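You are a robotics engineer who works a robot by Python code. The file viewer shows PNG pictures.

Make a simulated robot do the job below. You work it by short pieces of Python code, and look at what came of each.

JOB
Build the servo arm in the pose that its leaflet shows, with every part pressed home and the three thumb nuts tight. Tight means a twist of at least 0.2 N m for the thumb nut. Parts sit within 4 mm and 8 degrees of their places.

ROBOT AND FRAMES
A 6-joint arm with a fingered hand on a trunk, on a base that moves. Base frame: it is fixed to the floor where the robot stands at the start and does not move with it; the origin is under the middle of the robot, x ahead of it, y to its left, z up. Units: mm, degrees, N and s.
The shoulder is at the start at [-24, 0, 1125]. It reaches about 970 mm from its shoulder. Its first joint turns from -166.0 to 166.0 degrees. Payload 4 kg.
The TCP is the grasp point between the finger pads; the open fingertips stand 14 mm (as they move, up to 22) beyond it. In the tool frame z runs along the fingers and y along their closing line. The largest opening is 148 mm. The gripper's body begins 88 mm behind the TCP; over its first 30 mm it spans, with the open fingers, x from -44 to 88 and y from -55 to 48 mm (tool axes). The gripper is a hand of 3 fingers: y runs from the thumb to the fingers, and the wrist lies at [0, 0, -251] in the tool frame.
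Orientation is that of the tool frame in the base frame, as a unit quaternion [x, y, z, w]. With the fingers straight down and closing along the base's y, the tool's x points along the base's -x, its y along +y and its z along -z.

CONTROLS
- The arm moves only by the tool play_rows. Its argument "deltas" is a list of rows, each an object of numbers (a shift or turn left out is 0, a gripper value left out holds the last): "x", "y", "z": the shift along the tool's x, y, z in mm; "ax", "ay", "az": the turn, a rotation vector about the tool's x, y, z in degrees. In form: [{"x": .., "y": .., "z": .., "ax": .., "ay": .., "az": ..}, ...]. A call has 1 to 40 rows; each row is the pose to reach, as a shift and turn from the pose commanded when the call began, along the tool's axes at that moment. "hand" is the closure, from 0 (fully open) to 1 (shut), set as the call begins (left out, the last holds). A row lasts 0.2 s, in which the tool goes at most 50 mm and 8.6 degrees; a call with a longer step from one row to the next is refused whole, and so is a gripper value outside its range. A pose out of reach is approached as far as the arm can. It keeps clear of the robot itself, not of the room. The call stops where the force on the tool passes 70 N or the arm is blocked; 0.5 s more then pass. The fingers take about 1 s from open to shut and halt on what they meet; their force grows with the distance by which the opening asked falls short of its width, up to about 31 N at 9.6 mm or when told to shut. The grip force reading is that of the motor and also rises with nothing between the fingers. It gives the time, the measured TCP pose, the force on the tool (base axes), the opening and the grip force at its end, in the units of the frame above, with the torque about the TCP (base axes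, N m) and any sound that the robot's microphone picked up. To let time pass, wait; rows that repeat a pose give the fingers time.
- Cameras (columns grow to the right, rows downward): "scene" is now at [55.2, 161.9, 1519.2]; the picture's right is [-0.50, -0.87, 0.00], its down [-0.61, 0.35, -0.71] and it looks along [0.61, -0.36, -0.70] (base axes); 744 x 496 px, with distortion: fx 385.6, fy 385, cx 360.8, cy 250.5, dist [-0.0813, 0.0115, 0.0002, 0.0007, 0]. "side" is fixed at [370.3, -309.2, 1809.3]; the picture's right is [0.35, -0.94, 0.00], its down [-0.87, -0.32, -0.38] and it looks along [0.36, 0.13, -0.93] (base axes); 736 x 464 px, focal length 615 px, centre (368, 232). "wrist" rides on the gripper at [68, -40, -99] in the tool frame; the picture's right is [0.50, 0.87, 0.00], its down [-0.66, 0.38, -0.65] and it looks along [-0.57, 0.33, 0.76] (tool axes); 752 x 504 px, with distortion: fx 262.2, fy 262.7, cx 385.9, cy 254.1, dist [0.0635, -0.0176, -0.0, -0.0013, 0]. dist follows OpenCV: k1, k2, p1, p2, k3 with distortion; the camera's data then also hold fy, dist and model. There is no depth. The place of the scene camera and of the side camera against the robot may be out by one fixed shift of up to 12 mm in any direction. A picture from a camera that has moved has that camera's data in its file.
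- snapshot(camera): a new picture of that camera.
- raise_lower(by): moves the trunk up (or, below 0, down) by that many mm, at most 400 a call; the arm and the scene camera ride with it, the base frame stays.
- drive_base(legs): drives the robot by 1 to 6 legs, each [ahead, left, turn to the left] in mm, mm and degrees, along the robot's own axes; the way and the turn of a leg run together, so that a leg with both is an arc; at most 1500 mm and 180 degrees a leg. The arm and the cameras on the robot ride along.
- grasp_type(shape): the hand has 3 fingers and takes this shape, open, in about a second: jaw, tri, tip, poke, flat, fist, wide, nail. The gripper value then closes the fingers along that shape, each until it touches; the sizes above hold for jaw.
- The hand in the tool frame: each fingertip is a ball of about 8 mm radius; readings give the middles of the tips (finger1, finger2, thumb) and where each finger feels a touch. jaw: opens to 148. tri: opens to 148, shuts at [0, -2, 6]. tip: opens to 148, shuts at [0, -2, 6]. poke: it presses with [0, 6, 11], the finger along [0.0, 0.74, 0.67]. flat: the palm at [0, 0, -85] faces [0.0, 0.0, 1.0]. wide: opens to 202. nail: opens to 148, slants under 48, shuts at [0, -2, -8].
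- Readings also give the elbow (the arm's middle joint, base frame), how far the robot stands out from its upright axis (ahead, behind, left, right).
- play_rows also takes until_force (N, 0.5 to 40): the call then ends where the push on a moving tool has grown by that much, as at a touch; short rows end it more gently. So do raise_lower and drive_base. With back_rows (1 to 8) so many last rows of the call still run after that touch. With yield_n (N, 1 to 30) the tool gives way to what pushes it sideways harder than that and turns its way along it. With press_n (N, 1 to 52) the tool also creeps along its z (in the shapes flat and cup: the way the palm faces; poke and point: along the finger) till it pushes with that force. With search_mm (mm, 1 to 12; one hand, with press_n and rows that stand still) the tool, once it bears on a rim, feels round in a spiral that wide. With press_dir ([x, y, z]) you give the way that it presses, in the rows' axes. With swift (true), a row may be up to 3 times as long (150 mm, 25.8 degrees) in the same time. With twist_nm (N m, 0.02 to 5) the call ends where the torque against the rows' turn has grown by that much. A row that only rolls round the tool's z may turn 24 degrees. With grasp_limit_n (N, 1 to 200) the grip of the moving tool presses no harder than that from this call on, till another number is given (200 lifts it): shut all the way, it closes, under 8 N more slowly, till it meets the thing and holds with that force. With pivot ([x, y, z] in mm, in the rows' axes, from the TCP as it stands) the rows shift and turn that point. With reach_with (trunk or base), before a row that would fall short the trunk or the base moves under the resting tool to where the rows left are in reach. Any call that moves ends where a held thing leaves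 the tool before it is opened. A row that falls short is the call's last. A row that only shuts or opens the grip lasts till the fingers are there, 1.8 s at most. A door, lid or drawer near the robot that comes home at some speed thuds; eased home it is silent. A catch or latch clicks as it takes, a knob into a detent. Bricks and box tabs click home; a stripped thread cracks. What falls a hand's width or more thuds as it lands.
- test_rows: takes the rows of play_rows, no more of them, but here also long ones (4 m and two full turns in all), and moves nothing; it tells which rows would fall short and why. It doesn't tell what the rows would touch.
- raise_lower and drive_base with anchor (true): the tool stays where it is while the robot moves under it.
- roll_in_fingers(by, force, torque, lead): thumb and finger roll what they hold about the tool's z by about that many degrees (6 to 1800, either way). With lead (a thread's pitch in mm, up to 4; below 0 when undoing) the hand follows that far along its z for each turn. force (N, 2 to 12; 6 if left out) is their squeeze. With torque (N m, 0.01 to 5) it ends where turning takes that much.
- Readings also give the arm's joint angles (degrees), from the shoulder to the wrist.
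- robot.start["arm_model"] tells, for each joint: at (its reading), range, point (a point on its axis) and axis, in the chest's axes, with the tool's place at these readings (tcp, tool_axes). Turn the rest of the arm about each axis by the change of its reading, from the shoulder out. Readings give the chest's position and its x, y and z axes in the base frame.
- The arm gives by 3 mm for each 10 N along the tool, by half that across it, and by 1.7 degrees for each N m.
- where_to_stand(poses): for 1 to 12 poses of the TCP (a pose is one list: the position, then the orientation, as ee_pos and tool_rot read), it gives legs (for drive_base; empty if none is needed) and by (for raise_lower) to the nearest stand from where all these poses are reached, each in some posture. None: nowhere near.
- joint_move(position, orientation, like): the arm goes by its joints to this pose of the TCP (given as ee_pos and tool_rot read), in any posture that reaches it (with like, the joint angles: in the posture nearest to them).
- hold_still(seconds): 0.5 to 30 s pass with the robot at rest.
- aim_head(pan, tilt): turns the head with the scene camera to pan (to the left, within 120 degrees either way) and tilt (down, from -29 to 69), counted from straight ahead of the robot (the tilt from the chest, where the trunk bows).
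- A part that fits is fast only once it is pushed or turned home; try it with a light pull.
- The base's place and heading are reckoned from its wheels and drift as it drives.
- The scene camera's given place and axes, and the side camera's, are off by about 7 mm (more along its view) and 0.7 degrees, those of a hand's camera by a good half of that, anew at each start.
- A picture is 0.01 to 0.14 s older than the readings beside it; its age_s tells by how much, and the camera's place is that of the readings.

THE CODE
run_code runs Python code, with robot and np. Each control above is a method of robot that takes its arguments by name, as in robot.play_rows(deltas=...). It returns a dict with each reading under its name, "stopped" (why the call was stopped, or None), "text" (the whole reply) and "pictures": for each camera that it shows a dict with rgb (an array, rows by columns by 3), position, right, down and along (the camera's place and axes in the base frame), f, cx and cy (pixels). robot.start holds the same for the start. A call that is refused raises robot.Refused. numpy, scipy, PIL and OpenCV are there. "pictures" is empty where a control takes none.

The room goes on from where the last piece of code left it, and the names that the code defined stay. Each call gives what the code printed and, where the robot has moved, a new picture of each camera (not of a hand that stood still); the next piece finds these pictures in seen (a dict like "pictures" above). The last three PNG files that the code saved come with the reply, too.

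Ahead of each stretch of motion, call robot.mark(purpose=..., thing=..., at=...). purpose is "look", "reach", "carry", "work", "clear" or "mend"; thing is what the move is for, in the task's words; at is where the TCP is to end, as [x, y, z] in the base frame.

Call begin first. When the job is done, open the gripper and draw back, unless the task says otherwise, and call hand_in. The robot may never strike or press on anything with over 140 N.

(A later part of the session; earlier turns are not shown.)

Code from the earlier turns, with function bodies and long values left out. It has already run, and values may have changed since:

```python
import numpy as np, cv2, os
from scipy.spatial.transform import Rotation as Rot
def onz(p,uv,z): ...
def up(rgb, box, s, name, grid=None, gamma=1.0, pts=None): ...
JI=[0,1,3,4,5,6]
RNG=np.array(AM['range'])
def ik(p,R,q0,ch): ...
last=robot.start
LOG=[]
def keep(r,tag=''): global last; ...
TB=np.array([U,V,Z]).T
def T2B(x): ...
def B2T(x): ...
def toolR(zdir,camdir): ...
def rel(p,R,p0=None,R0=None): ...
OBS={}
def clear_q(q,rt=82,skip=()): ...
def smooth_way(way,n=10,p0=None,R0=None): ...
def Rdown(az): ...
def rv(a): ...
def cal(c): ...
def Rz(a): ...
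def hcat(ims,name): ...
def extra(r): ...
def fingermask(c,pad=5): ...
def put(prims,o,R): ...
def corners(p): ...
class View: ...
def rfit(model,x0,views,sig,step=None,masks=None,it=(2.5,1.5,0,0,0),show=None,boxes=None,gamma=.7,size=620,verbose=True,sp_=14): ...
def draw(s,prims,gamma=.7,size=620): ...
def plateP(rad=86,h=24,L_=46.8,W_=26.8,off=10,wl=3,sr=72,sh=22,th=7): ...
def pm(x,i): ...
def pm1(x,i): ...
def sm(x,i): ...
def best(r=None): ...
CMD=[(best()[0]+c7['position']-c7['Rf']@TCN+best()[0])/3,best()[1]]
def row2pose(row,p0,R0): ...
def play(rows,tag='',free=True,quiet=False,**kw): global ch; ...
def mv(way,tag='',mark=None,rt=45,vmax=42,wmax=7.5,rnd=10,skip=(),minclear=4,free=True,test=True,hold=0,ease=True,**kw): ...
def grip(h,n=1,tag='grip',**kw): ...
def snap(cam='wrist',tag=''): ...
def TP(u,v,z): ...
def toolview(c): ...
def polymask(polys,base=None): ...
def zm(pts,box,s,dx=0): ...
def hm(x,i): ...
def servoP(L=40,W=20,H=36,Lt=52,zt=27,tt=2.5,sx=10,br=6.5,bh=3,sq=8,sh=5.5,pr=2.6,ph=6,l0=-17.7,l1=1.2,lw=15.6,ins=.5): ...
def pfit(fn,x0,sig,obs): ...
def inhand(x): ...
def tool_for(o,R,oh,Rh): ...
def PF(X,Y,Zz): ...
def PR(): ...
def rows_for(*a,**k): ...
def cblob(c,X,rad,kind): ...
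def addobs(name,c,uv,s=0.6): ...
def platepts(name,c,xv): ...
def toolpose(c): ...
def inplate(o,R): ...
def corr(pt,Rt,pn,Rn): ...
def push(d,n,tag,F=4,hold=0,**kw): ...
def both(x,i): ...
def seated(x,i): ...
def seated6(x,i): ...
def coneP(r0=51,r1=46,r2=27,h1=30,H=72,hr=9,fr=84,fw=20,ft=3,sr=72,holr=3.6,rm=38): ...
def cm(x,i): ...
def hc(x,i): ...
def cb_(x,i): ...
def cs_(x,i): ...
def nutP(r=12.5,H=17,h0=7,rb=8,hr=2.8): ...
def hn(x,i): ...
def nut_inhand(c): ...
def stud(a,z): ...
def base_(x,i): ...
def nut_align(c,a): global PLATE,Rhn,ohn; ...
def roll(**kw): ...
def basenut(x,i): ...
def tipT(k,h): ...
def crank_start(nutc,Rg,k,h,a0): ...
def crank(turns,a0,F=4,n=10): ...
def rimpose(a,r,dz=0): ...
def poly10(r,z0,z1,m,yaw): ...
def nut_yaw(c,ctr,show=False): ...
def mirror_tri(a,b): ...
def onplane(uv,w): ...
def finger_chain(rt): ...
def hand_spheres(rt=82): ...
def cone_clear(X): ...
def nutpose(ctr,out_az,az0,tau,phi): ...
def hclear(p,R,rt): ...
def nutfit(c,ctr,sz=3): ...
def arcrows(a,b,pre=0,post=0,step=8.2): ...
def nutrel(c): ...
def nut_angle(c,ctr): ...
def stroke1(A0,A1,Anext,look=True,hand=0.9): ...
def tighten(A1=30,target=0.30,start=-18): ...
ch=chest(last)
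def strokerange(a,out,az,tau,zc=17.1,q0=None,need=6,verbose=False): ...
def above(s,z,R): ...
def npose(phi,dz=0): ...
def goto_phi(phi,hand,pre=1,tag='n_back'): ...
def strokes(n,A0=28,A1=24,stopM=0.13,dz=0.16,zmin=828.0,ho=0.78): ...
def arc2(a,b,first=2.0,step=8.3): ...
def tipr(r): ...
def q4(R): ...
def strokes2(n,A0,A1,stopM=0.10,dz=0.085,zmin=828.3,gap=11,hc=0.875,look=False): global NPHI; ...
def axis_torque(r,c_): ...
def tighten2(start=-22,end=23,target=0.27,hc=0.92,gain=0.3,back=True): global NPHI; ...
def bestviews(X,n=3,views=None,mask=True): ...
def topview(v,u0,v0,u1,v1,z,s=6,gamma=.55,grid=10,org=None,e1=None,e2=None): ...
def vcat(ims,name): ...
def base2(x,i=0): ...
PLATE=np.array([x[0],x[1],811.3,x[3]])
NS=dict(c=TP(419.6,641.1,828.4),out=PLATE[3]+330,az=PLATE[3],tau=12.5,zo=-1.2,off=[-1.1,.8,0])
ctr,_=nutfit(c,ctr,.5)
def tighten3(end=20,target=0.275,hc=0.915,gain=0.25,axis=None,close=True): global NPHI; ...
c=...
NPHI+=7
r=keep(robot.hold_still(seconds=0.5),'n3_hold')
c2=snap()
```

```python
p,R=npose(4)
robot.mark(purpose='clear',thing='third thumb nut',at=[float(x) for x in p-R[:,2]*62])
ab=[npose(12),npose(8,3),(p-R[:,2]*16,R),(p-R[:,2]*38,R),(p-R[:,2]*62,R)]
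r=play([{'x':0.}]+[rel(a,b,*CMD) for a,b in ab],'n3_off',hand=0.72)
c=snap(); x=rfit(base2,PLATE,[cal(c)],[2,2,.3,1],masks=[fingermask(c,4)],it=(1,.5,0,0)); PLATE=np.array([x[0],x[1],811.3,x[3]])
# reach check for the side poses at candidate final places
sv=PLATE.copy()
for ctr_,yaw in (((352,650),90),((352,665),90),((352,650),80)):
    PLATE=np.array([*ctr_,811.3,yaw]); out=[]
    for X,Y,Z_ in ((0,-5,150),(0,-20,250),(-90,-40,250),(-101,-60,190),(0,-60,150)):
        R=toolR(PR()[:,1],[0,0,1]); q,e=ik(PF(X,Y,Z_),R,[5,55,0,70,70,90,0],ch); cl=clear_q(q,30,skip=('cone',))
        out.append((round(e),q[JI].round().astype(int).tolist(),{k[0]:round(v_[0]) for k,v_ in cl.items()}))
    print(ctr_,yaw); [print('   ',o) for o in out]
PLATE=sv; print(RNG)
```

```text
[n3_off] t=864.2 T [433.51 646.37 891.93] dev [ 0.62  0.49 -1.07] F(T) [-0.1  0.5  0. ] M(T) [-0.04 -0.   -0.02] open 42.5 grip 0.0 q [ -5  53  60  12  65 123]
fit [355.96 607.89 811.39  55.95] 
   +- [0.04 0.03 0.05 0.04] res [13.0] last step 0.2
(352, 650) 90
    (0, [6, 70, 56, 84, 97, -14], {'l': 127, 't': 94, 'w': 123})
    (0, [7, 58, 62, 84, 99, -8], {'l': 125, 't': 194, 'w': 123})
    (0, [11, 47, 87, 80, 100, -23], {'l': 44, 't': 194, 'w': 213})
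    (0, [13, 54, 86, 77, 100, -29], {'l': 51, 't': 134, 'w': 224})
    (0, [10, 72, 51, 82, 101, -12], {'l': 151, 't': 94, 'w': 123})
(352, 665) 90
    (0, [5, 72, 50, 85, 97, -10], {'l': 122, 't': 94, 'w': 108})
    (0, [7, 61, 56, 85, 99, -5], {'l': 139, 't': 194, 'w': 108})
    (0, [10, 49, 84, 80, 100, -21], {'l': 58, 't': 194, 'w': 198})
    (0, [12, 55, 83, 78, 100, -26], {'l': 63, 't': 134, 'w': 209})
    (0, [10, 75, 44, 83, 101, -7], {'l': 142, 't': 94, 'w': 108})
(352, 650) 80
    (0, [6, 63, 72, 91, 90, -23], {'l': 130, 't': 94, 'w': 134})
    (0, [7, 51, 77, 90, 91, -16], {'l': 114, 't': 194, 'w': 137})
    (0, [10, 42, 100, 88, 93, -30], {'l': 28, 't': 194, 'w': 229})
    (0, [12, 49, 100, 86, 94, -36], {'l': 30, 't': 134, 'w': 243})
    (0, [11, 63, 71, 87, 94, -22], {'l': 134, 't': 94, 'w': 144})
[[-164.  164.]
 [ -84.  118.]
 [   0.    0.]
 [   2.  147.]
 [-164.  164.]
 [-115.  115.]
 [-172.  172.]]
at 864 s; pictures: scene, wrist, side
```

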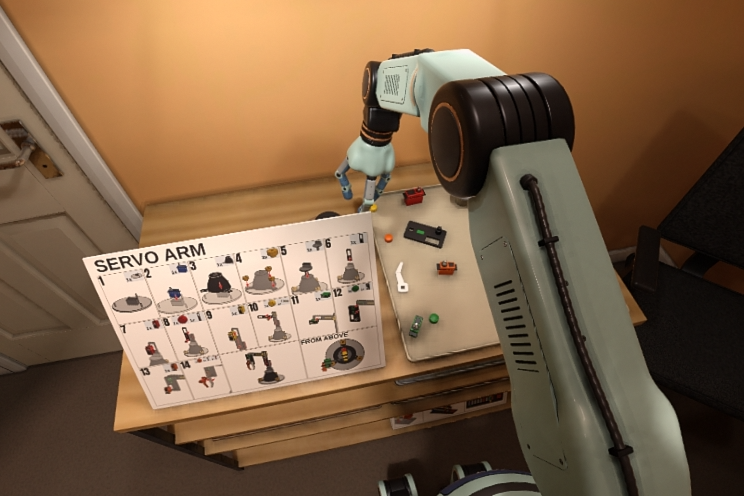

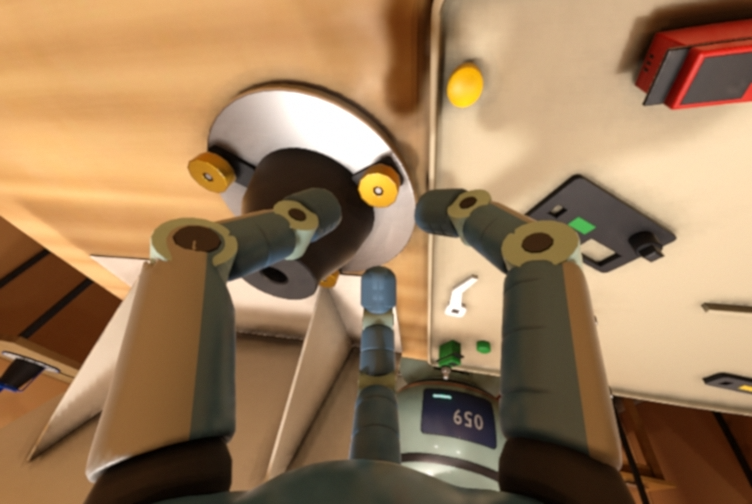

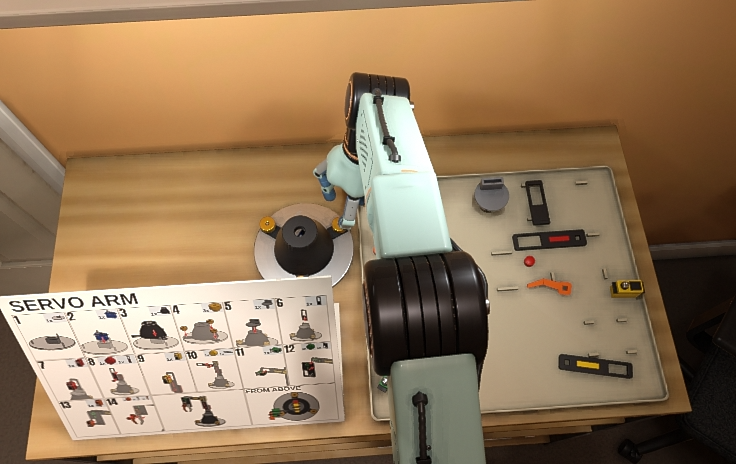

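```python
for r_ in LOG:
    if r_['time_s']<44 and 'ee_pos' in r_ and 'opening' in r_: print(r_.get('tag'),r_['time_s'],B2T(r_['ee_pos']).round(0),r_['opening'],r_['grip_force'])
p0=robot.start['pictures']['side']; 
hcat([up(p0['rgb'],(220,150,420,310),4,None,grid=20),up(seen['side']['rgb'],(220,150,420,310),4,None,grid=20)],'a.png')
```

```text
start 0.0 [ 395.  159. 1025.] 147.8 0.1
drive 7.7 [ 673.  304. 1026.] 147.8 0.0
head 9.0 [ 673.  304. 1026.] 147.8 0.0
drive2 13.9 [ 737.  329. 1027.] 147.8 0.1
drive3 15.6 [ 814.  324. 1026.] 147.8 0.1
D 19.0 [ 260.  358. 1025.] 147.8 0.1
A 20.4 [264. 299. 912.] 147.8 0.0
B 21.7 [116. 297. 914.] 147.8 0.1
C 23.1 [-27. 297. 914.] 147.8 0.0
plate1 27.1 [296. 633. 976.] 147.8 0.0
plate2 28.4 [307. 636. 880.] 92.3 6.8
plate3 29.5 [310. 633. 832.] 56.4 0.1
still 31.2 [312. 633. 831.] 30.0 30.6
lift 33.7 [311. 634. 842.] 29.2 30.5
turn 37.6 [350. 647. 840.] 26.4 30.7
set 38.7 [352. 648. 832.] 26.4 30.6
set2 39.9 [352. 648. 832.] 26.8 30.8
still 42.3 [351. 646. 834.] 66.8 0.1
plate4 43.2 [353. 644. 884.] 66.8 0.1
at 864 s; pictures: a.png
```

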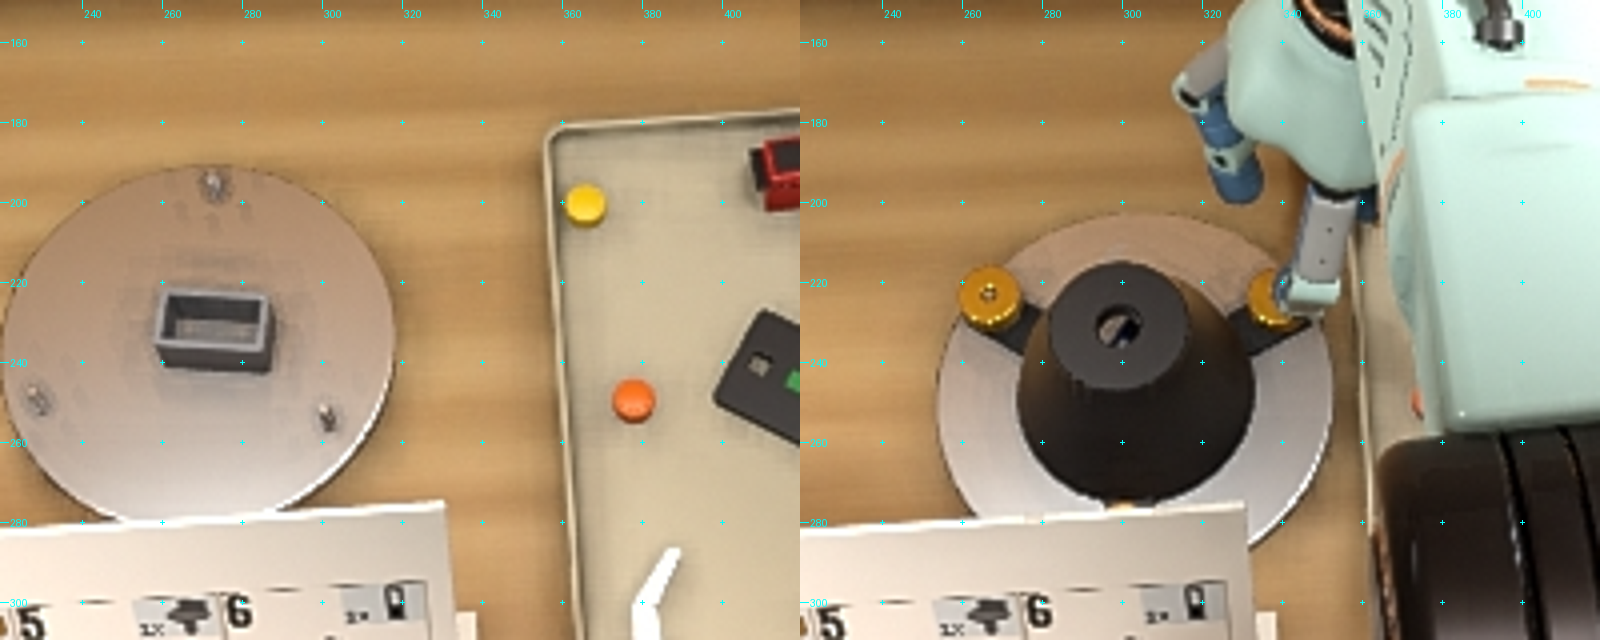

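```python
OBS['cone']=(PF(0,0,37),TB,np.array([24.,24,38]))
Rc=Rdown(PLATE[3]+60); cc_=PF(0,0,0)
way=[(TP(415,636,926),rv(.4*np.degrees(Rot.from_matrix(Rc@CMD[1].T).as_rotvec()))@CMD[1]),(np.r_[cc_[:2],925],Rdown(PLATE[3]+55)),(np.r_[cc_[:2],885],Rc),(np.r_[cc_[:2],842],Rc)]
w=smooth_way(way,6,*CMD); rows,ab=rows_for(w,*CMD,vmax=30,wmax=7.5); print([round(hclear(p,R,64)) for p,R in ab],[round(hclear(p,R,35)) for p,R in ab])
mv(way,'cone_grasp',mark=('reach','base (cone on its plate)'),rt=64,skip=('cone','table'),hand=0.24,vmax=30,rnd=6)
r=grip(0.5,1)
D=TP(338,655,0)-np.r_[cc_[:2],0]; D=D*(1+3/np.linalg.norm(D)); A=90-PLATE[3]+4.5
robot.mark(purpose='carry',thing='base (cone on its plate)',at=[float(x) for x in CMD[0]+D])
rows=[rel(CMD[0]+D*s+[0,0,2.0*min(1,s*4)],Rz(A*s)@CMD[1],*CMD) for s in (.02,.08,.17,.28,.4,.52,.64,.76,.87,.95,1)]
r=play(rows,'turn3',free=False); print(r['fingertips'])
c=snap(); x=rfit(base2,np.array([338,655,811.3,90]),[cal(c)],[3,3,.5,4],masks=[fingermask(c,4)],it=(3,2,1,.5,0,0),show='a.png')
```

```text
[38, 32, 30, 29, 30, 29, 30, 32, 31, 22, 12, 9] [35, 29, 27, 26, 27, 27, 26, 23, 10, -5, -15, -19]
[cone_grasp] t=867.0 T [356.54 608.99 841.05] dev [ 0.58  1.1  -0.95] F(T) [0.  0.  0.5] M(T) [0.02 0.   0.  ] open 111.2 grip 0.1 q [-17  50  75  -3  48  80]
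[grip] t=868.4 T [355.39 610.73 855.55] dev [-0.75  2.51 13.84] F(T) [ 1.8  0.8 20.7] M(T) [ 0.13 -0.04 -0.13] open 70.9 grip 21.2 q [-17  49  74  -3  48  80]
   meanF(T) [0.24 0.75 3.04]
   tips [[28.7, 18.3, 3.3], [-37.9, 24.0, 5.1], [-0.4, -44.3, 4.0]] touch [[27.4, 17.3, 7.8], [-38.5, 22.5, 8.0], [-0.2, -42.6, 5.4]]
[turn3] t=871.5 T [339.94 653.52 869.54] dev [ 2.83 -4.61 25.82] F(T) [-1.4  1.2  0.5] M(T) [-0.    0.02 -0.05] open 74.0 grip 0.1 q [-18  54  60  -3  57  50]
   STOP: stopped in row 10: the held thing left the tool; the commanded pose is now the measured one
[[37.3, 21.8, 5.9], [-39.0, 21.8, 6.3], [0.3, -45.0, 6.6]]
fit [339.97 655.83 809.86  89.7 ] 
   +- [0.07 0.06 0.09 0.09] res [15.5] last step 0.19
at 872 s; pictures: scene, wrist, side, a.png
```

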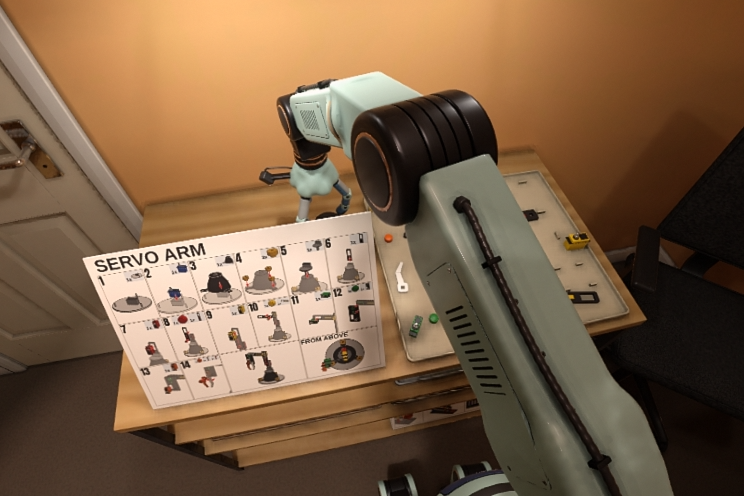

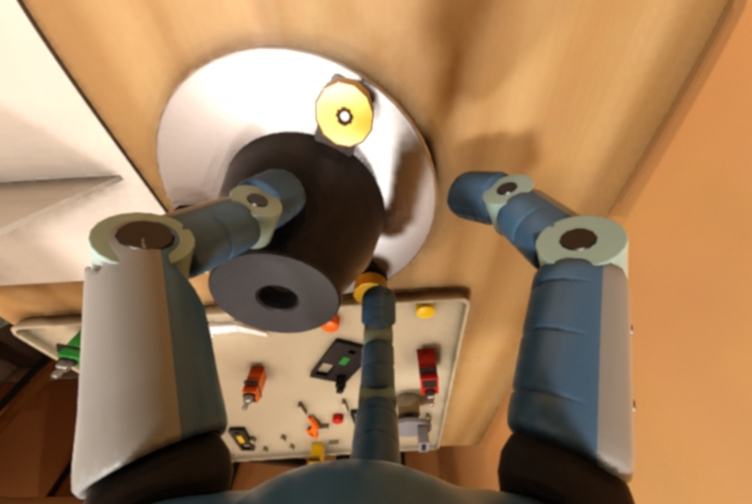

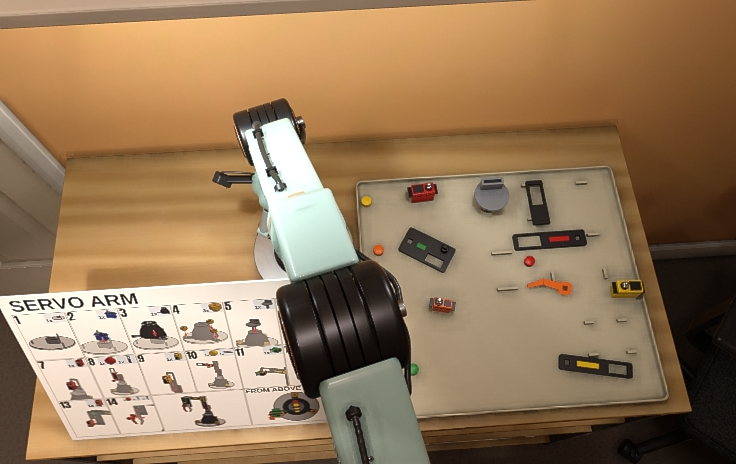

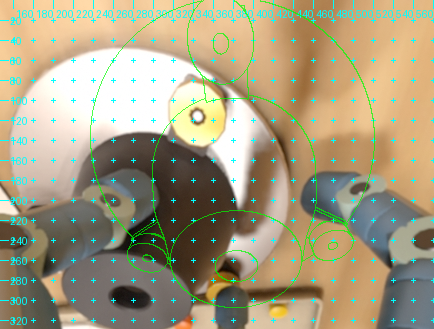

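```python
v=cal(c); a_=onz(v,(277,297),886); b_=onz(v,(344,116),833.3); print(B2T(a_),B2T(b_))
dv_=B2T(b_-a_); yaw=np.degrees(np.arctan2(dv_[1],dv_[0]))-90
x=rfit(base2,np.array([*B2T(a_)[:2],811.3,yaw]),[v],[3,3,.5,4],masks=[fingermask(c,4)],it=(3,2,1,.5,0,0),show='a.png')
PLATE=np.array([x[0],x[1],811.3,x[3]]); print(last['text']); print(hclear(*best(),45), B2T(CMD[0]))
```

```text
[353.7  605.32 886.  ] [292.34 642.6  833.3 ]
fit [354.13 605.25 811.9   58.75] 
   +- [0.02 0.02 0.04 0.03] res [13.9] last step 0.02
time_s: 871.5
ee_pos: [735.7, -32.4, 869.4]
tool_rot: [0.763, 0.646, 0.01, 0.004]
wrist_force: [0.5, 1.8, 0.5]
torque: [0.02, 0.01, -0.05]
opening: 74.0
grip_force: 0.1
shape: tip
fingertips: [[37.3, 21.8, 5.9], [-39.0, 21.8, 6.3], [0.3, -45.0, 6.6]]
touch: [-, -, [-6.1, -42.6, 9.1]]
joint angles: [-17.9, 54.5, 0.0, 60.1, -3.3, 57.1, 50.4]
elbow: [488.2, -236.6, 1268.7]
joints allow a turn about the tool's z of: [120.0, -220.0]
trunk travel left (down, up): [-275.0, 42.0]
robot x, y, heading: [240.9, -440.9, 21.6]
stands out: [681.0, 278.0, 344.0, 260.0]
chest position: [190.6, -462.8, 1130.2]
chest axes: [[0.9227, 0.3621, -0.1319], [-0.3653, 0.9309, 0.0], [0.1227, 0.0481, 0.9913]]
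head pan, tilt: [-8.0, 55.0]
stops so far: 2
stopped in row 10: the held thing left the tool; the commanded pose is now the measured one
-3.496930856350855 [340.15 653.34 869.39]
at 872 s; pictures: a.png
```

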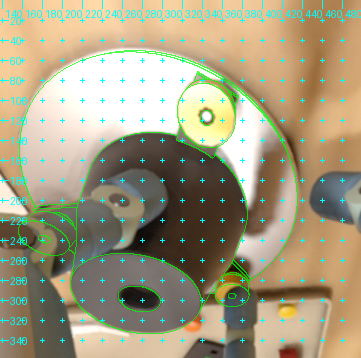

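```python
OBS['cone']=(PF(0,0,37),TB,np.array([24.,24,38]))
Rc=Rdown(PLATE[3]+60); cc_=PF(0,0,0)
way=[(CMD[0]+T2B([-3,0,8]),CMD[1]),(TP(343,625,880),Rdown(135)),(np.r_[cc_[:2],868],Rc),(np.r_[cc_[:2],831],Rc)]
w=smooth_way(way,4,*CMD); rows,ab=rows_for(w,*CMD,vmax=18,wmax=7.5); print([round(hclear(p,R,68)) for p,R in ab],[round(hclear(p,R,50)) for p,R in ab])
mv(way,'cone_grasp',mark=('mend','base (cone on its plate)'),rt=68,skip=('cone','table'),hand=0.19,vmax=18,rnd=4,hold=1)
r=grip(0.38,1); r=grip(0.455,1)
```

```text
[14, 13, 14, 17, 16, 12, 11] [3, -1, -3, 1, -1, -5, -7]
[cone_grasp] t=873.3 T [353.98 605.4  832.25] dev [-0.15  0.15  1.25] F(T) [-0.9 -0.6  0.6] M(T) [0.02 0.   0.  ] open 120.6 grip 0.1 q [-17  51  75  -3  47  77]
[grip] t=874.8 T [354.85 605.82 831.58] dev [0.77 0.52 0.2 ] F(T) [2.6 1.1 0.4] M(T) [-0.02 -0.05 -0.03] open 91.6 grip 3.9 q [-17  51  75  -3  47  77]
   meanF(T) [1.16 0.75 0.12]
   tips [[45.8, 26.3, 6.8], [-45.6, 26.8, 6.2], [-0.1, -55.4, 5.6]] touch [[41.0, 23.4, 6.8], [-41.6, 23.4, 7.1], [-0.1, -49.8, 8.4]]
[grip] t=875.7 T [353.23 608.85 835.67] dev [-0.85  3.56  4.3 ] F(T) [-3.5  7.9  9.7] M(T) [-0.05  0.15 -0.55] open 84.5 grip 23.6 q [-17  51  75  -3  47  78]
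   meanF(T) [0.84 3.57 2.28]
   tips [[36.7, 22.8, 5.3], [-44.6, 27.6, 5.4], [0.2, -54.0, 4.6]] touch [[37.4, 20.5, 10.0], [-43.2, 27.2, 6.3], None]
at 876 s; pictures: scene, wrist, side
```

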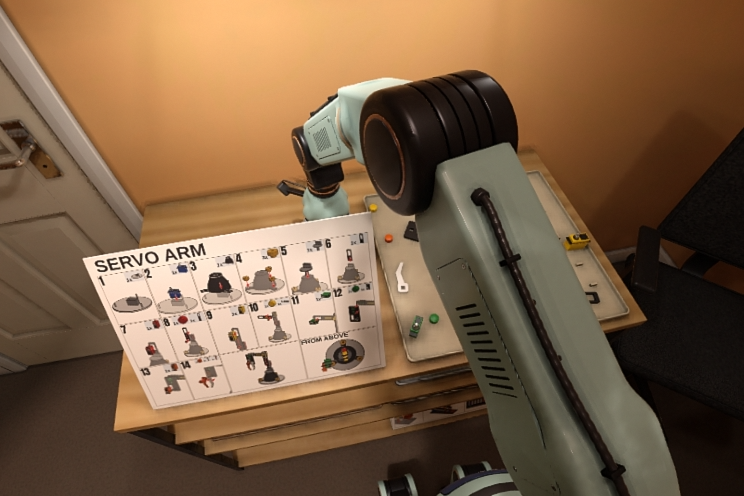

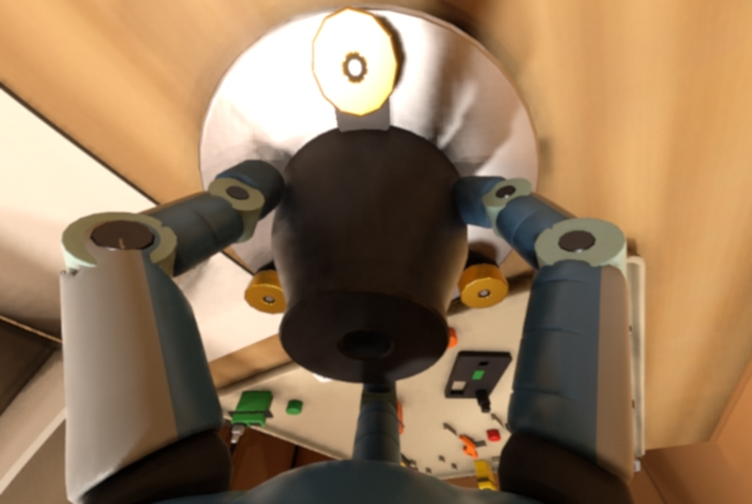

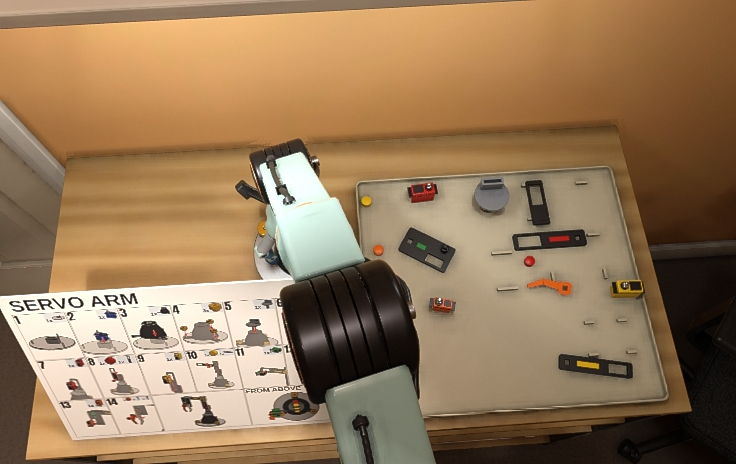

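```python
c=snap(); x=rfit(base2,PLATE,[cal(c)],[3,3,.5,4],masks=[fingermask(c,4)],it=(3,2,1,.5,0,0),show='a.png')
r=keep(robot.hold_still(seconds=0.5),'hold'); print(B2T(best()[0]),B2T(r['mean force']),B2T(r['torque']),r['fingertips'],r.get('touch'),r['opening'],r['grip_force'])
```

```text
fit [355.04 604.44 811.63  59.46] 
   +- [0.02 0.02 0.03 0.03] res [15.8] last step 0.13
[353.25 608.01 835.53] [-3.16  7.19  9.48] [ 0.02  0.21 -0.37] [[38.2, 22.6, 4.3], [-44.6, 27.6, 5.4], [0.2, -54.0, 4.6]] [[37.3, 22.3, 8.2], [-43.3, 27.1, 5.7], None] 84.3 13.1
at 876 s; pictures: scene, wrist, side, a.png
```

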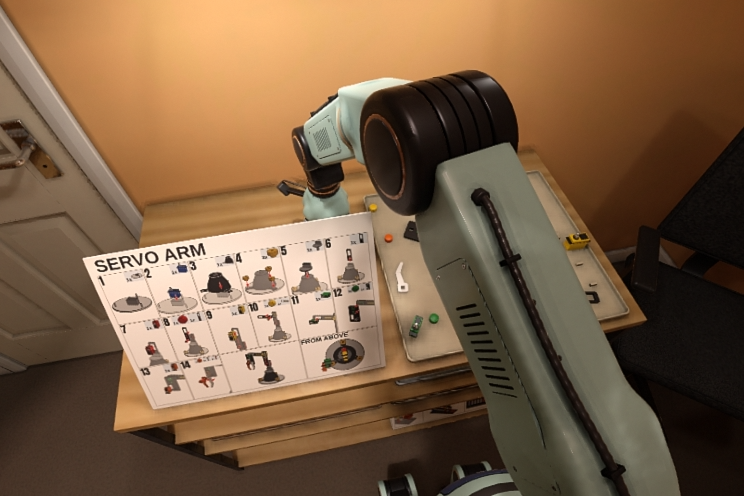

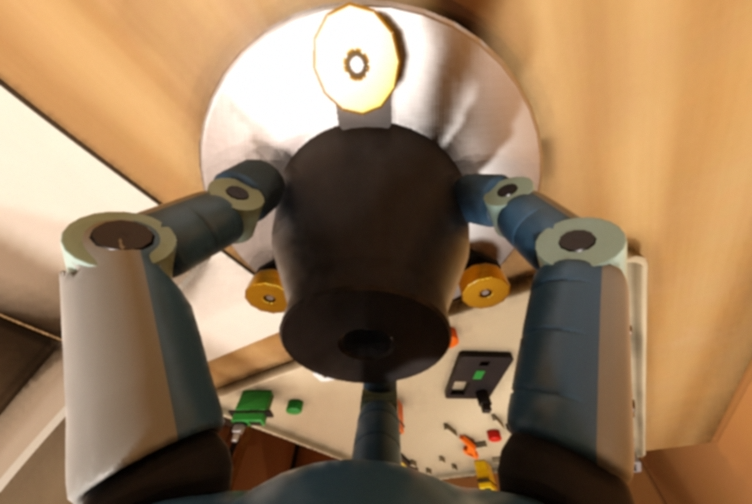

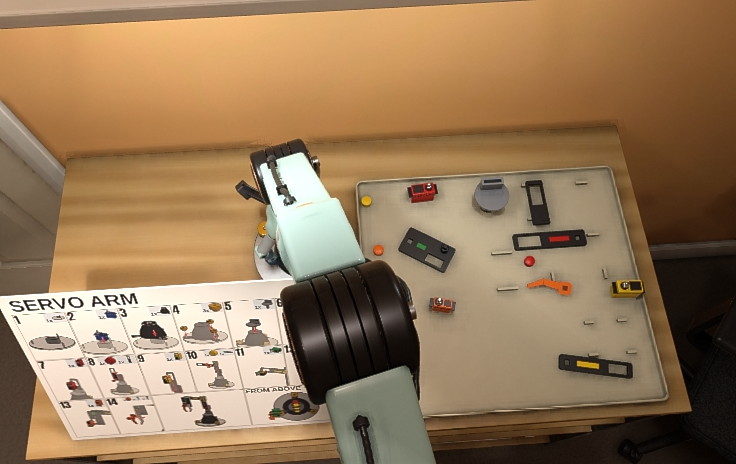

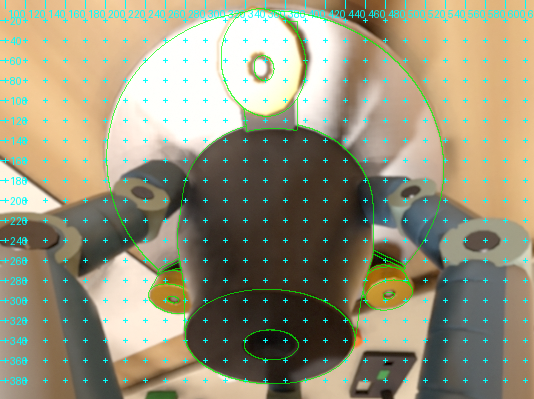

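```python
PLATE=np.array([x[0],x[1],811.3,x[3]]); cc_=PF(0,0,0)
D=TP(338,655,0)-np.r_[cc_[:2],0]; A=90-PLATE[3]
p0,R0=CMD[0].copy()+[0,0,4.0],CMD[1].copy(); print(B2T(p0))
robot.mark(purpose='carry',thing='base (cone on its plate)',at=[float(x) for x in p0+D])
rows=[rel(p0+D*s,Rz(A*s*1.1)@R0,*CMD) for s in (0,.03,.09,.17,.27,.37,.45,.5)]
r=play(rows,'turn3a',free=False); print(r['fingertips'],r.get('touch'))
c=snap(); v=cal(c)
x=rfit(base2,PLATE+np.r_[B2T(D)[:2],0,A]*.45,[v],[4,4,.5,5],masks=[fingermask(c,4)],it=(4,3,2,1,.5,0,0),show='a.png')
```

```text
[354.08 605.3  835.37]
[turn3a] t=878.3 T [346.56 627.22 842.09] dev [ 1.   -3.36  6.71] F(T) [ 2.1 -6.5 16. ] M(T) [-0.51  0.32 -0.33] open 85.3 grip 8.6 q [-18  54  66  -2  53  60]
[[27.5, 15.7, 3.9], [-53.6, 30.6, 4.9], [0.6, -56.7, 4.5]] [None, [-50.2, 27.6, 5.6], None]
fit [347.25 624.69 807.98  71.29] 
   +- [0.06 0.06 0.08 0.07] res [17.6] last step 0.22
at 878 s; pictures: scene, wrist, side, a.png
```

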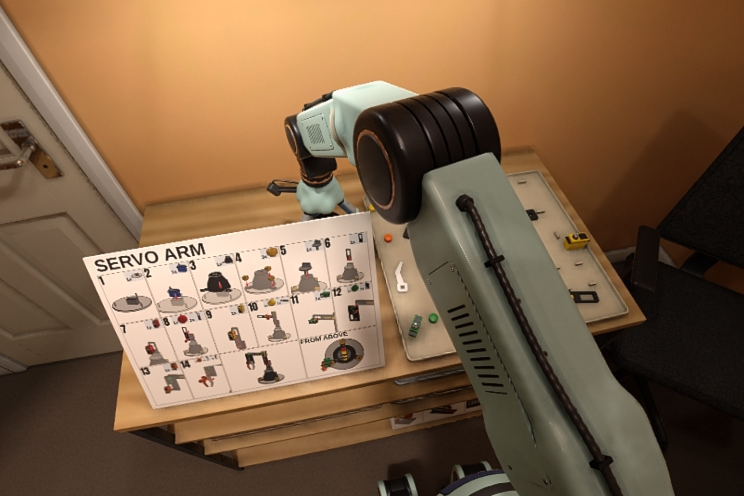

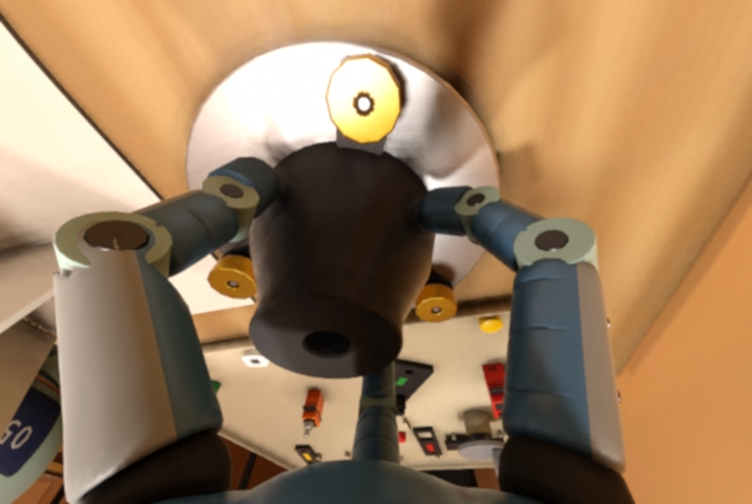

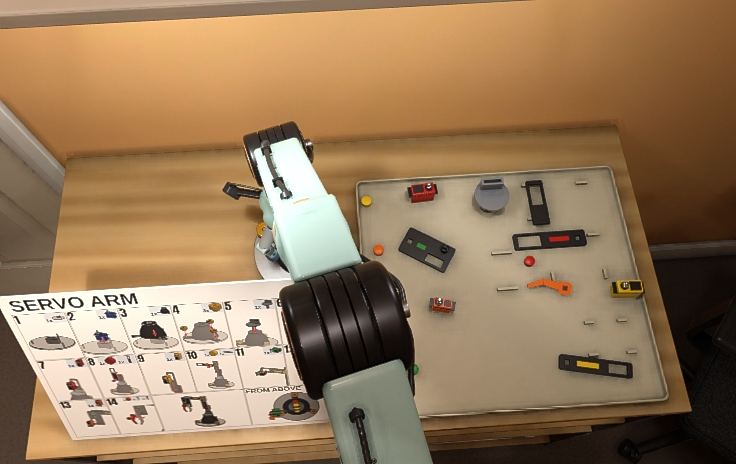

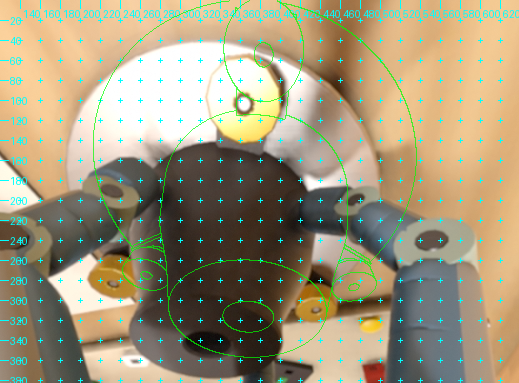

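```python
a_=onz(v,(326,343),886); b_=onz(v,(363,103),833.3); dv_=B2T(b_-a_); yaw=np.degrees(np.arctan2(dv_[1],dv_[0]))-90
x=rfit(base2,np.array([*B2T(a_)[:2],811.3,yaw]),[v],[3,3,.5,4],masks=[fingermask(c,4)],it=(3,2,1,.5,0,0))
PLATE=np.array([x[0],x[1],811.3,x[3]]); cc_=PF(0,0,0)
p=np.r_[cc_[:2],CMD[0][2]+4]; R=CMD[1].copy()
robot.mark(purpose='clear',thing='base (cone on its plate)',at=[float(x) for x in p+[0,0,78]])
rows=[rel((p+CMD[0])/2,R,*CMD),rel(p,R,*CMD)]+[rel(p+[0,0,z],Rz(-a)@R,*CMD) for z,a in ((8,0),(28,4),(54,10),(78,17))]
r=play(rows,'cone_rel',hand=0.2)
c=snap(); x=rfit(base2,PLATE,[cal(c)],[3,3,.5,4],masks=[fingermask(c,4)],it=(3,2,1,.5,0,0),show='a.png')
PLATE=np.array([x[0],x[1],811.3,x[3]])
```

```text
fit [355.2  606.3  811.66  64.34] 
   +- [0.02 0.02 0.03 0.03] res [15.1] last step 0.02
[cone_rel] t=880.0 T [356.08 605.71 916.88] dev [ 0.88 -0.59 -0.5 ] F(T) [-0.3  0.5  0.7] M(T) [ 0.   -0.02  0.02] open 119.4 grip 0.1 q [-18  43  75  -3  55  77]
fit [354.64 607.08 811.89  64.71] 
   +- [0.02 0.01 0.03 0.02] res [11.3] last step 0.01
at 880 s; pictures: scene, wrist, side, a.png
```

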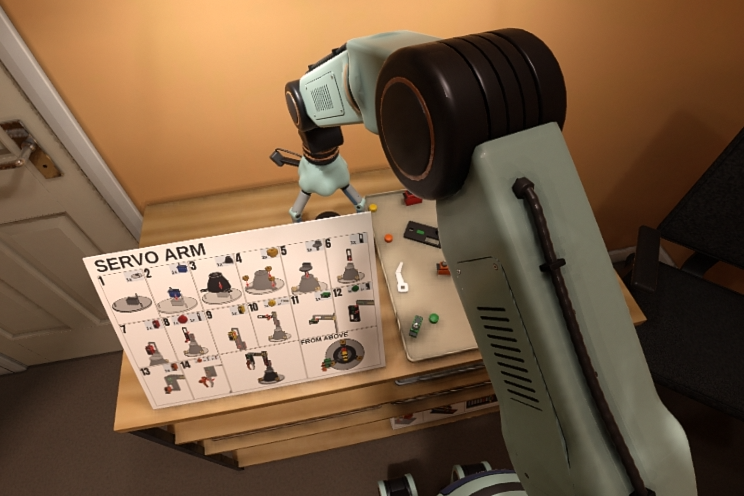

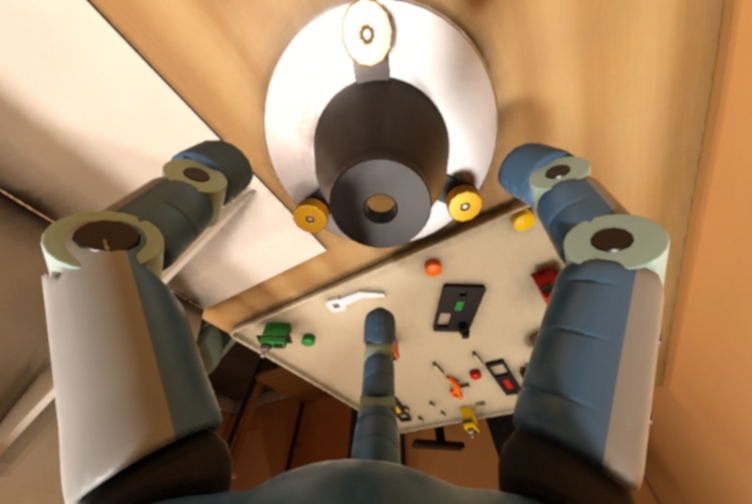

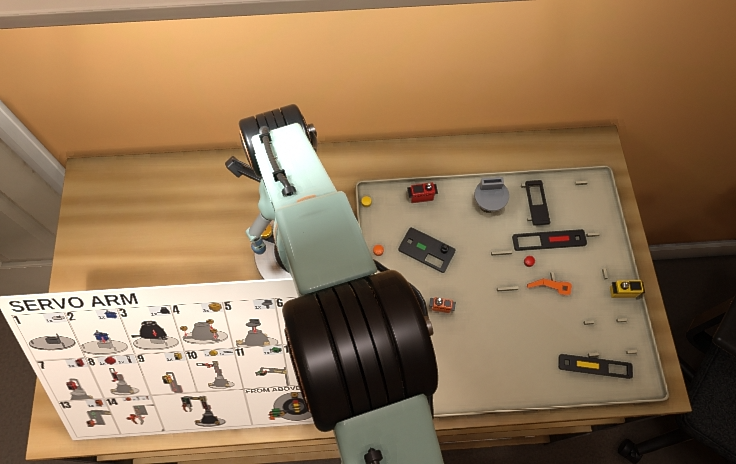

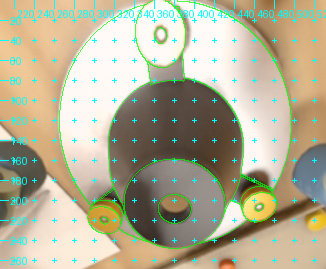

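```python
def drag_sim(pl,a,dP,d=78,n=60):
    c_=np.array(pl[:2],float); th=pl[3]; out=[]
    P_=c_+72*np.array([np.cos(np.radians(th+a)),np.sin(np.radians(th+a))])
    for k in range(n):
        t=np.array([-np.sin(np.radians(th+a)),np.cos(np.radians(th+a))]); P_=P_+np.array(dP)/n
        th+=np.degrees(np.dot(dP,t)/n/(72+d)); c_=P_-72*np.array([np.cos(np.radians(th+a)),np.sin(np.radians(th+a))]); out.append((*c_,th))
    return np.array(out),P_
for az,L in ((120,66),(125,66),(115,70),(130,62)):
    o,P_=drag_sim(PLATE,330,L*np.array([np.cos(np.radians(az)),np.sin(np.radians(az))])); 
    q,e=ik(TP(*P_,833),Rdown(o[-1,2]),last['joint angles'],ch)
    print(az,L,o[-1].round(1),P_.round(1),round(e,1),q[JI].round(),{k:round(v_[0]) for k,v_ in clear_q(q,20,skip=('cone','table')).items()})
```

```text
120 66 [343.4 643.7  88.7] [380.8 705.2] 0.0 [-13.  69.  35.  -2.  68. 102.] {'leaflet': 49, 'wall': 34}
125 66 [339.1 640.3  89.2] [376.  702.1] 0.0 [-14.  68.  37.  -2.  68. 102.] {'leaflet': 51, 'wall': 37}
115 70 [347.5 649.6  89.3] [384.2 711.5] 0.0 [-13.  71.  30.  -2.  71. 101.] {'leaflet': 40, 'wall': 28}
130 62 [335.9 634.5  88.1] [374.  695.6] 0.0 [-14.  66.  41.  -2.  65. 103.] {'leaflet': 58, 'wall': 43}
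at 880 s; pictures: none, as the robot has not moved
```

```python
s=stud(330,17.1); R_=Rdown(PLATE[3]+4); off=np.array([-1.1,.8,4.0])
pt=s-R_@off
way=[(TP(395,635,920),Rdown(95)),(pt+T2B([8,6,62]),R_),(pt+[0,0,30],R_),(pt+[0,0,1],R_)]
w=smooth_way(way,5,*CMD); rows,ab=rows_for(w,*CMD,vmax=25,wmax=7.5); print([round(hclear(p,R,26)) for p,R in ab])
mv(way,'n3_handle',mark=('mend','base (by its third thumb nut)'),rt=26,skip=('cone','table'),hand=0.755,vmax=25,rnd=5,hold=1); print(tipr(last),last.get('touch'))
c=snap(); ctr,_=nutfit(c,s,.3); pn,Rn=toolpose(c); e=Rn.T@(ctr-pn); print('nut in tool',e)
```

```text
[17, 18, 18, 16, 16, 22, 28, 17, 7, 5]
[n3_handle] t=882.6 T [413.52 649.57 842.31] dev [0.05 0.18 8.91] F(T) [ 0.9  1.8 19.5] M(T) [-0.26 -0.03  0.02] open 36.4 grip 0.0 q [-11  55  64  -2  54 120]
[25.64 17.32 25.92] [None, [-12.4, 5.5, 9.1], None]
fit [413.34 648.13 828.78] 
   +- [0.08 0.13 0.18] res [7.8] last step 0.11
nut in tool [-1.98  0.52 13.83]
at 883 s; pictures: scene, wrist, side
```

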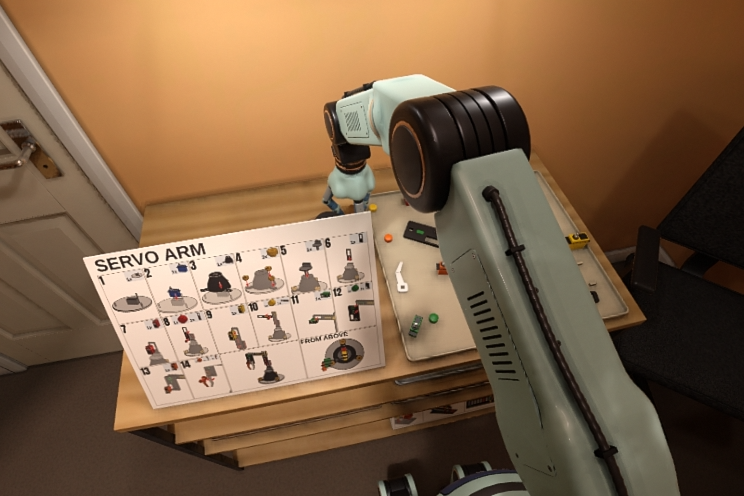

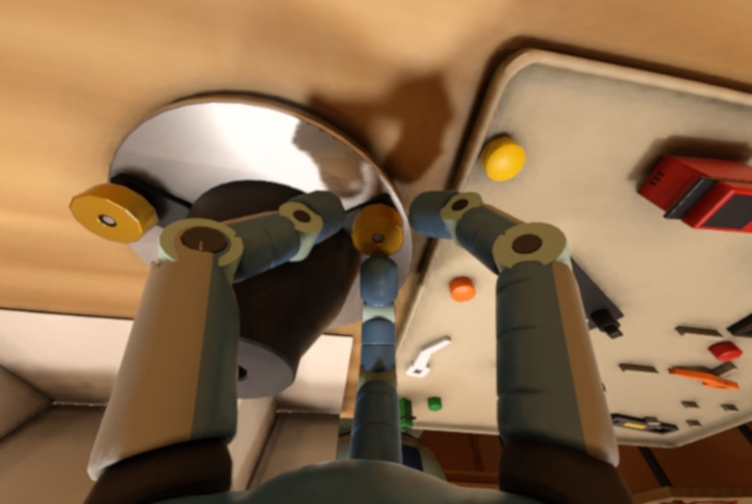

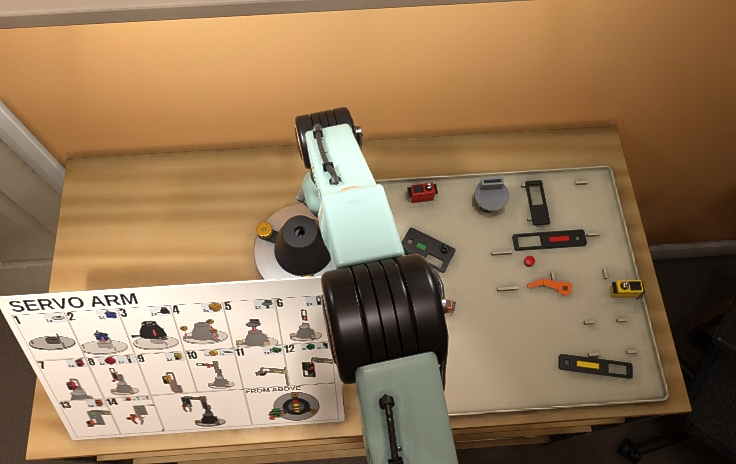

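```python
pb,Rb=best(); CMD[0]=pb-[0,0,5.8]
r=play([rel(pb+[0,0,z],CMD[1],*CMD) for z in (2,6,6)],'up',hand=0.72); print(tipr(r),r.get('touch'))
c=snap(); ctr,_=nutfit(c,ctr,.3); pn,Rn=toolpose(c); e=Rn.T@(ctr-pn); print('nut in tool',e)
ctr[2]=828.6; d=Rn@(Rn.T@(ctr-pn)-off); dl=np.r_[d[:2],0]
rows=[rel(CMD[0]+dl+[0,0,d[2]*s_],CMD[1],*CMD) for s_ in (.1,.35,.6,.85,1)]
r=play(rows,'n3_down',until_force=3); print(tipr(r),r.get('touch'))
c=snap(); ctr,_=nutfit(c,ctr,.3); pn,Rn=toolpose(c); e=Rn.T@(ctr-pn); print('nut in tool',e)
```

```text
[up] t=883.6 T [413.14 649.54 844.45] dev [-0.39 -0.03 -3.86] F(T) [-0.1  0.   0.8] M(T) [ 0.   -0.01  0.01] open 42.2 grip 0.0 q [-12  54  65  -2  54 120]
[29.42 30.44 29.  ] None
fit [413.35 648.73 829.22] 
   +- [0.07 0.15 0.22] res [7.7] last step 0.07
nut in tool [-0.77  0.33 15.37]
[n3_down] t=885.0 T [412.82 649.63 832.15] dev [-0.28 -0.38 -3.03] F(T) [-0.3 -0.5 -1.2] M(T) [-0.02 -0.   -0.02] open 41.2 grip 0.0 q [-12  56  64  -2  53 120]
[29.42 28.28 29.  ] None
fit [413.11 648.38 828.82] 
   +- [0.07 0.16 0.22] res [6.3] last step 0.08
nut in tool [-1.51  1.1   3.51]
at 885 s; pictures: scene, wrist, side
```

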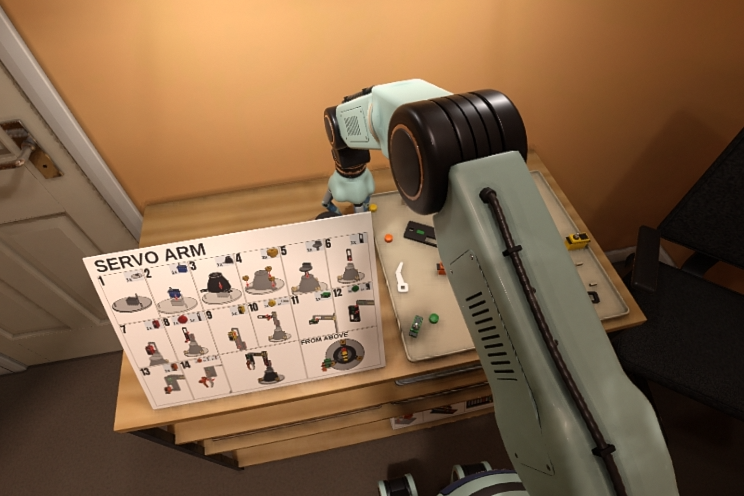

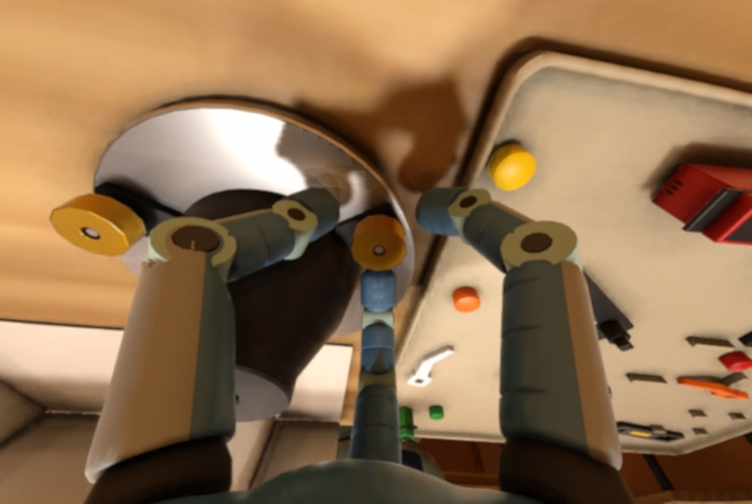

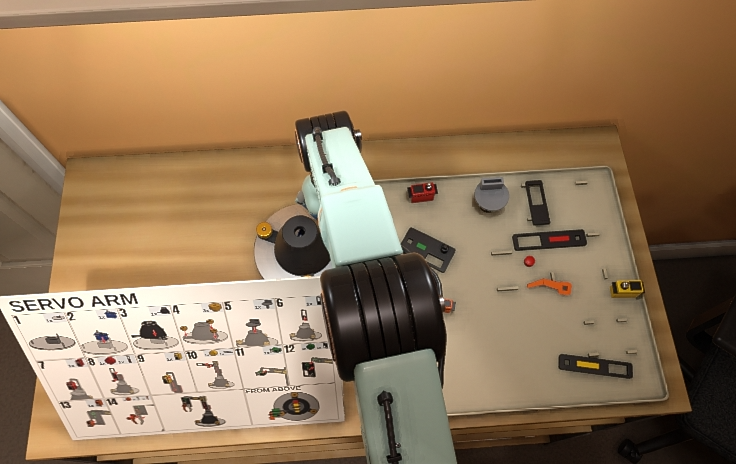

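```python
CMD[0],CMD[1]=best()
r=grip(0.9,1)
PL0=PLATE.copy(); p0,R0=CMD[0].copy(),CMD[1].copy(); L=70; dirn=T2B([np.cos(np.radians(120)),np.sin(np.radians(120)),0])
def dpose(s): return p0+dirn*s,Rz(max(0,(s-5))*0.31)@R0
robot.mark(purpose='carry',thing='base (by its third thumb nut)',at=[float(x) for x in dpose(L)[0]])
if np.linalg.norm(r['wrist_force'])<5 and r['opening']>20:
    r=play([rel(*dpose(s_),*CMD) for s_ in (2,5,9,13,17,20)],'drag1',free=False); print(r['fingertips'],r.get('touch'))
    c=snap(); o,P_=drag_sim(PL0,330,B2T(dirn)[:2]*16)
    x=rfit(base2,np.r_[o[-1,:2],811.3,o[-1,2]],[cal(c)],[3,3,.5,4],masks=[fingermask(c,4)],it=(3,2,1,.5,0,0),show='a.png'); print(o[-1])
```

```text
[grip] t=886.1 T [412.15 648.99 831.24] dev [-0.67 -0.65 -0.91] F(T) [ 0.  -3.8  0.4] M(T) [-0.06 -0.01 -0.01] open 23.9 grip 30.0 q [-12  56  64  -2  53 120]
   meanF(T) [ 0.08 -1.36  0.11]
   tips [[13.9, 7.7, 5.6], [-16.8, 9.9, 5.0], [0.2, -17.8, 4.3]] touch [[11.5, 5.7, 5.4], [-11.9, 7.1, 5.1], [0.7, -12.1, 3.8]]
[drag1] t=887.8 T [402.95 666.   830.96] dev [ 0.13 -0.95 -1.19] F(T) [ 0.4 -2.5  0.6] M(T) [-0.04 -0.05  0.01] open 24.7 grip 30.7 q [-12  59  57  -2  57 116]
[[14.8, 7.6, 4.9], [-16.8, 9.9, 5.0], [-0.1, -16.2, 4.6]] [[11.3, 6.1, 4.2], [-13.7, 7.5, 5.1], [0.6, -10.7, 4.0]]
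fit [351.12 615.97 811.4   72.47] 
   +- [0.03 0.03 0.04 0.04] res [11.8] last step 0.07
[351.29 614.92  70.76]
at 888 s; pictures: scene, wrist, side, a.png
```

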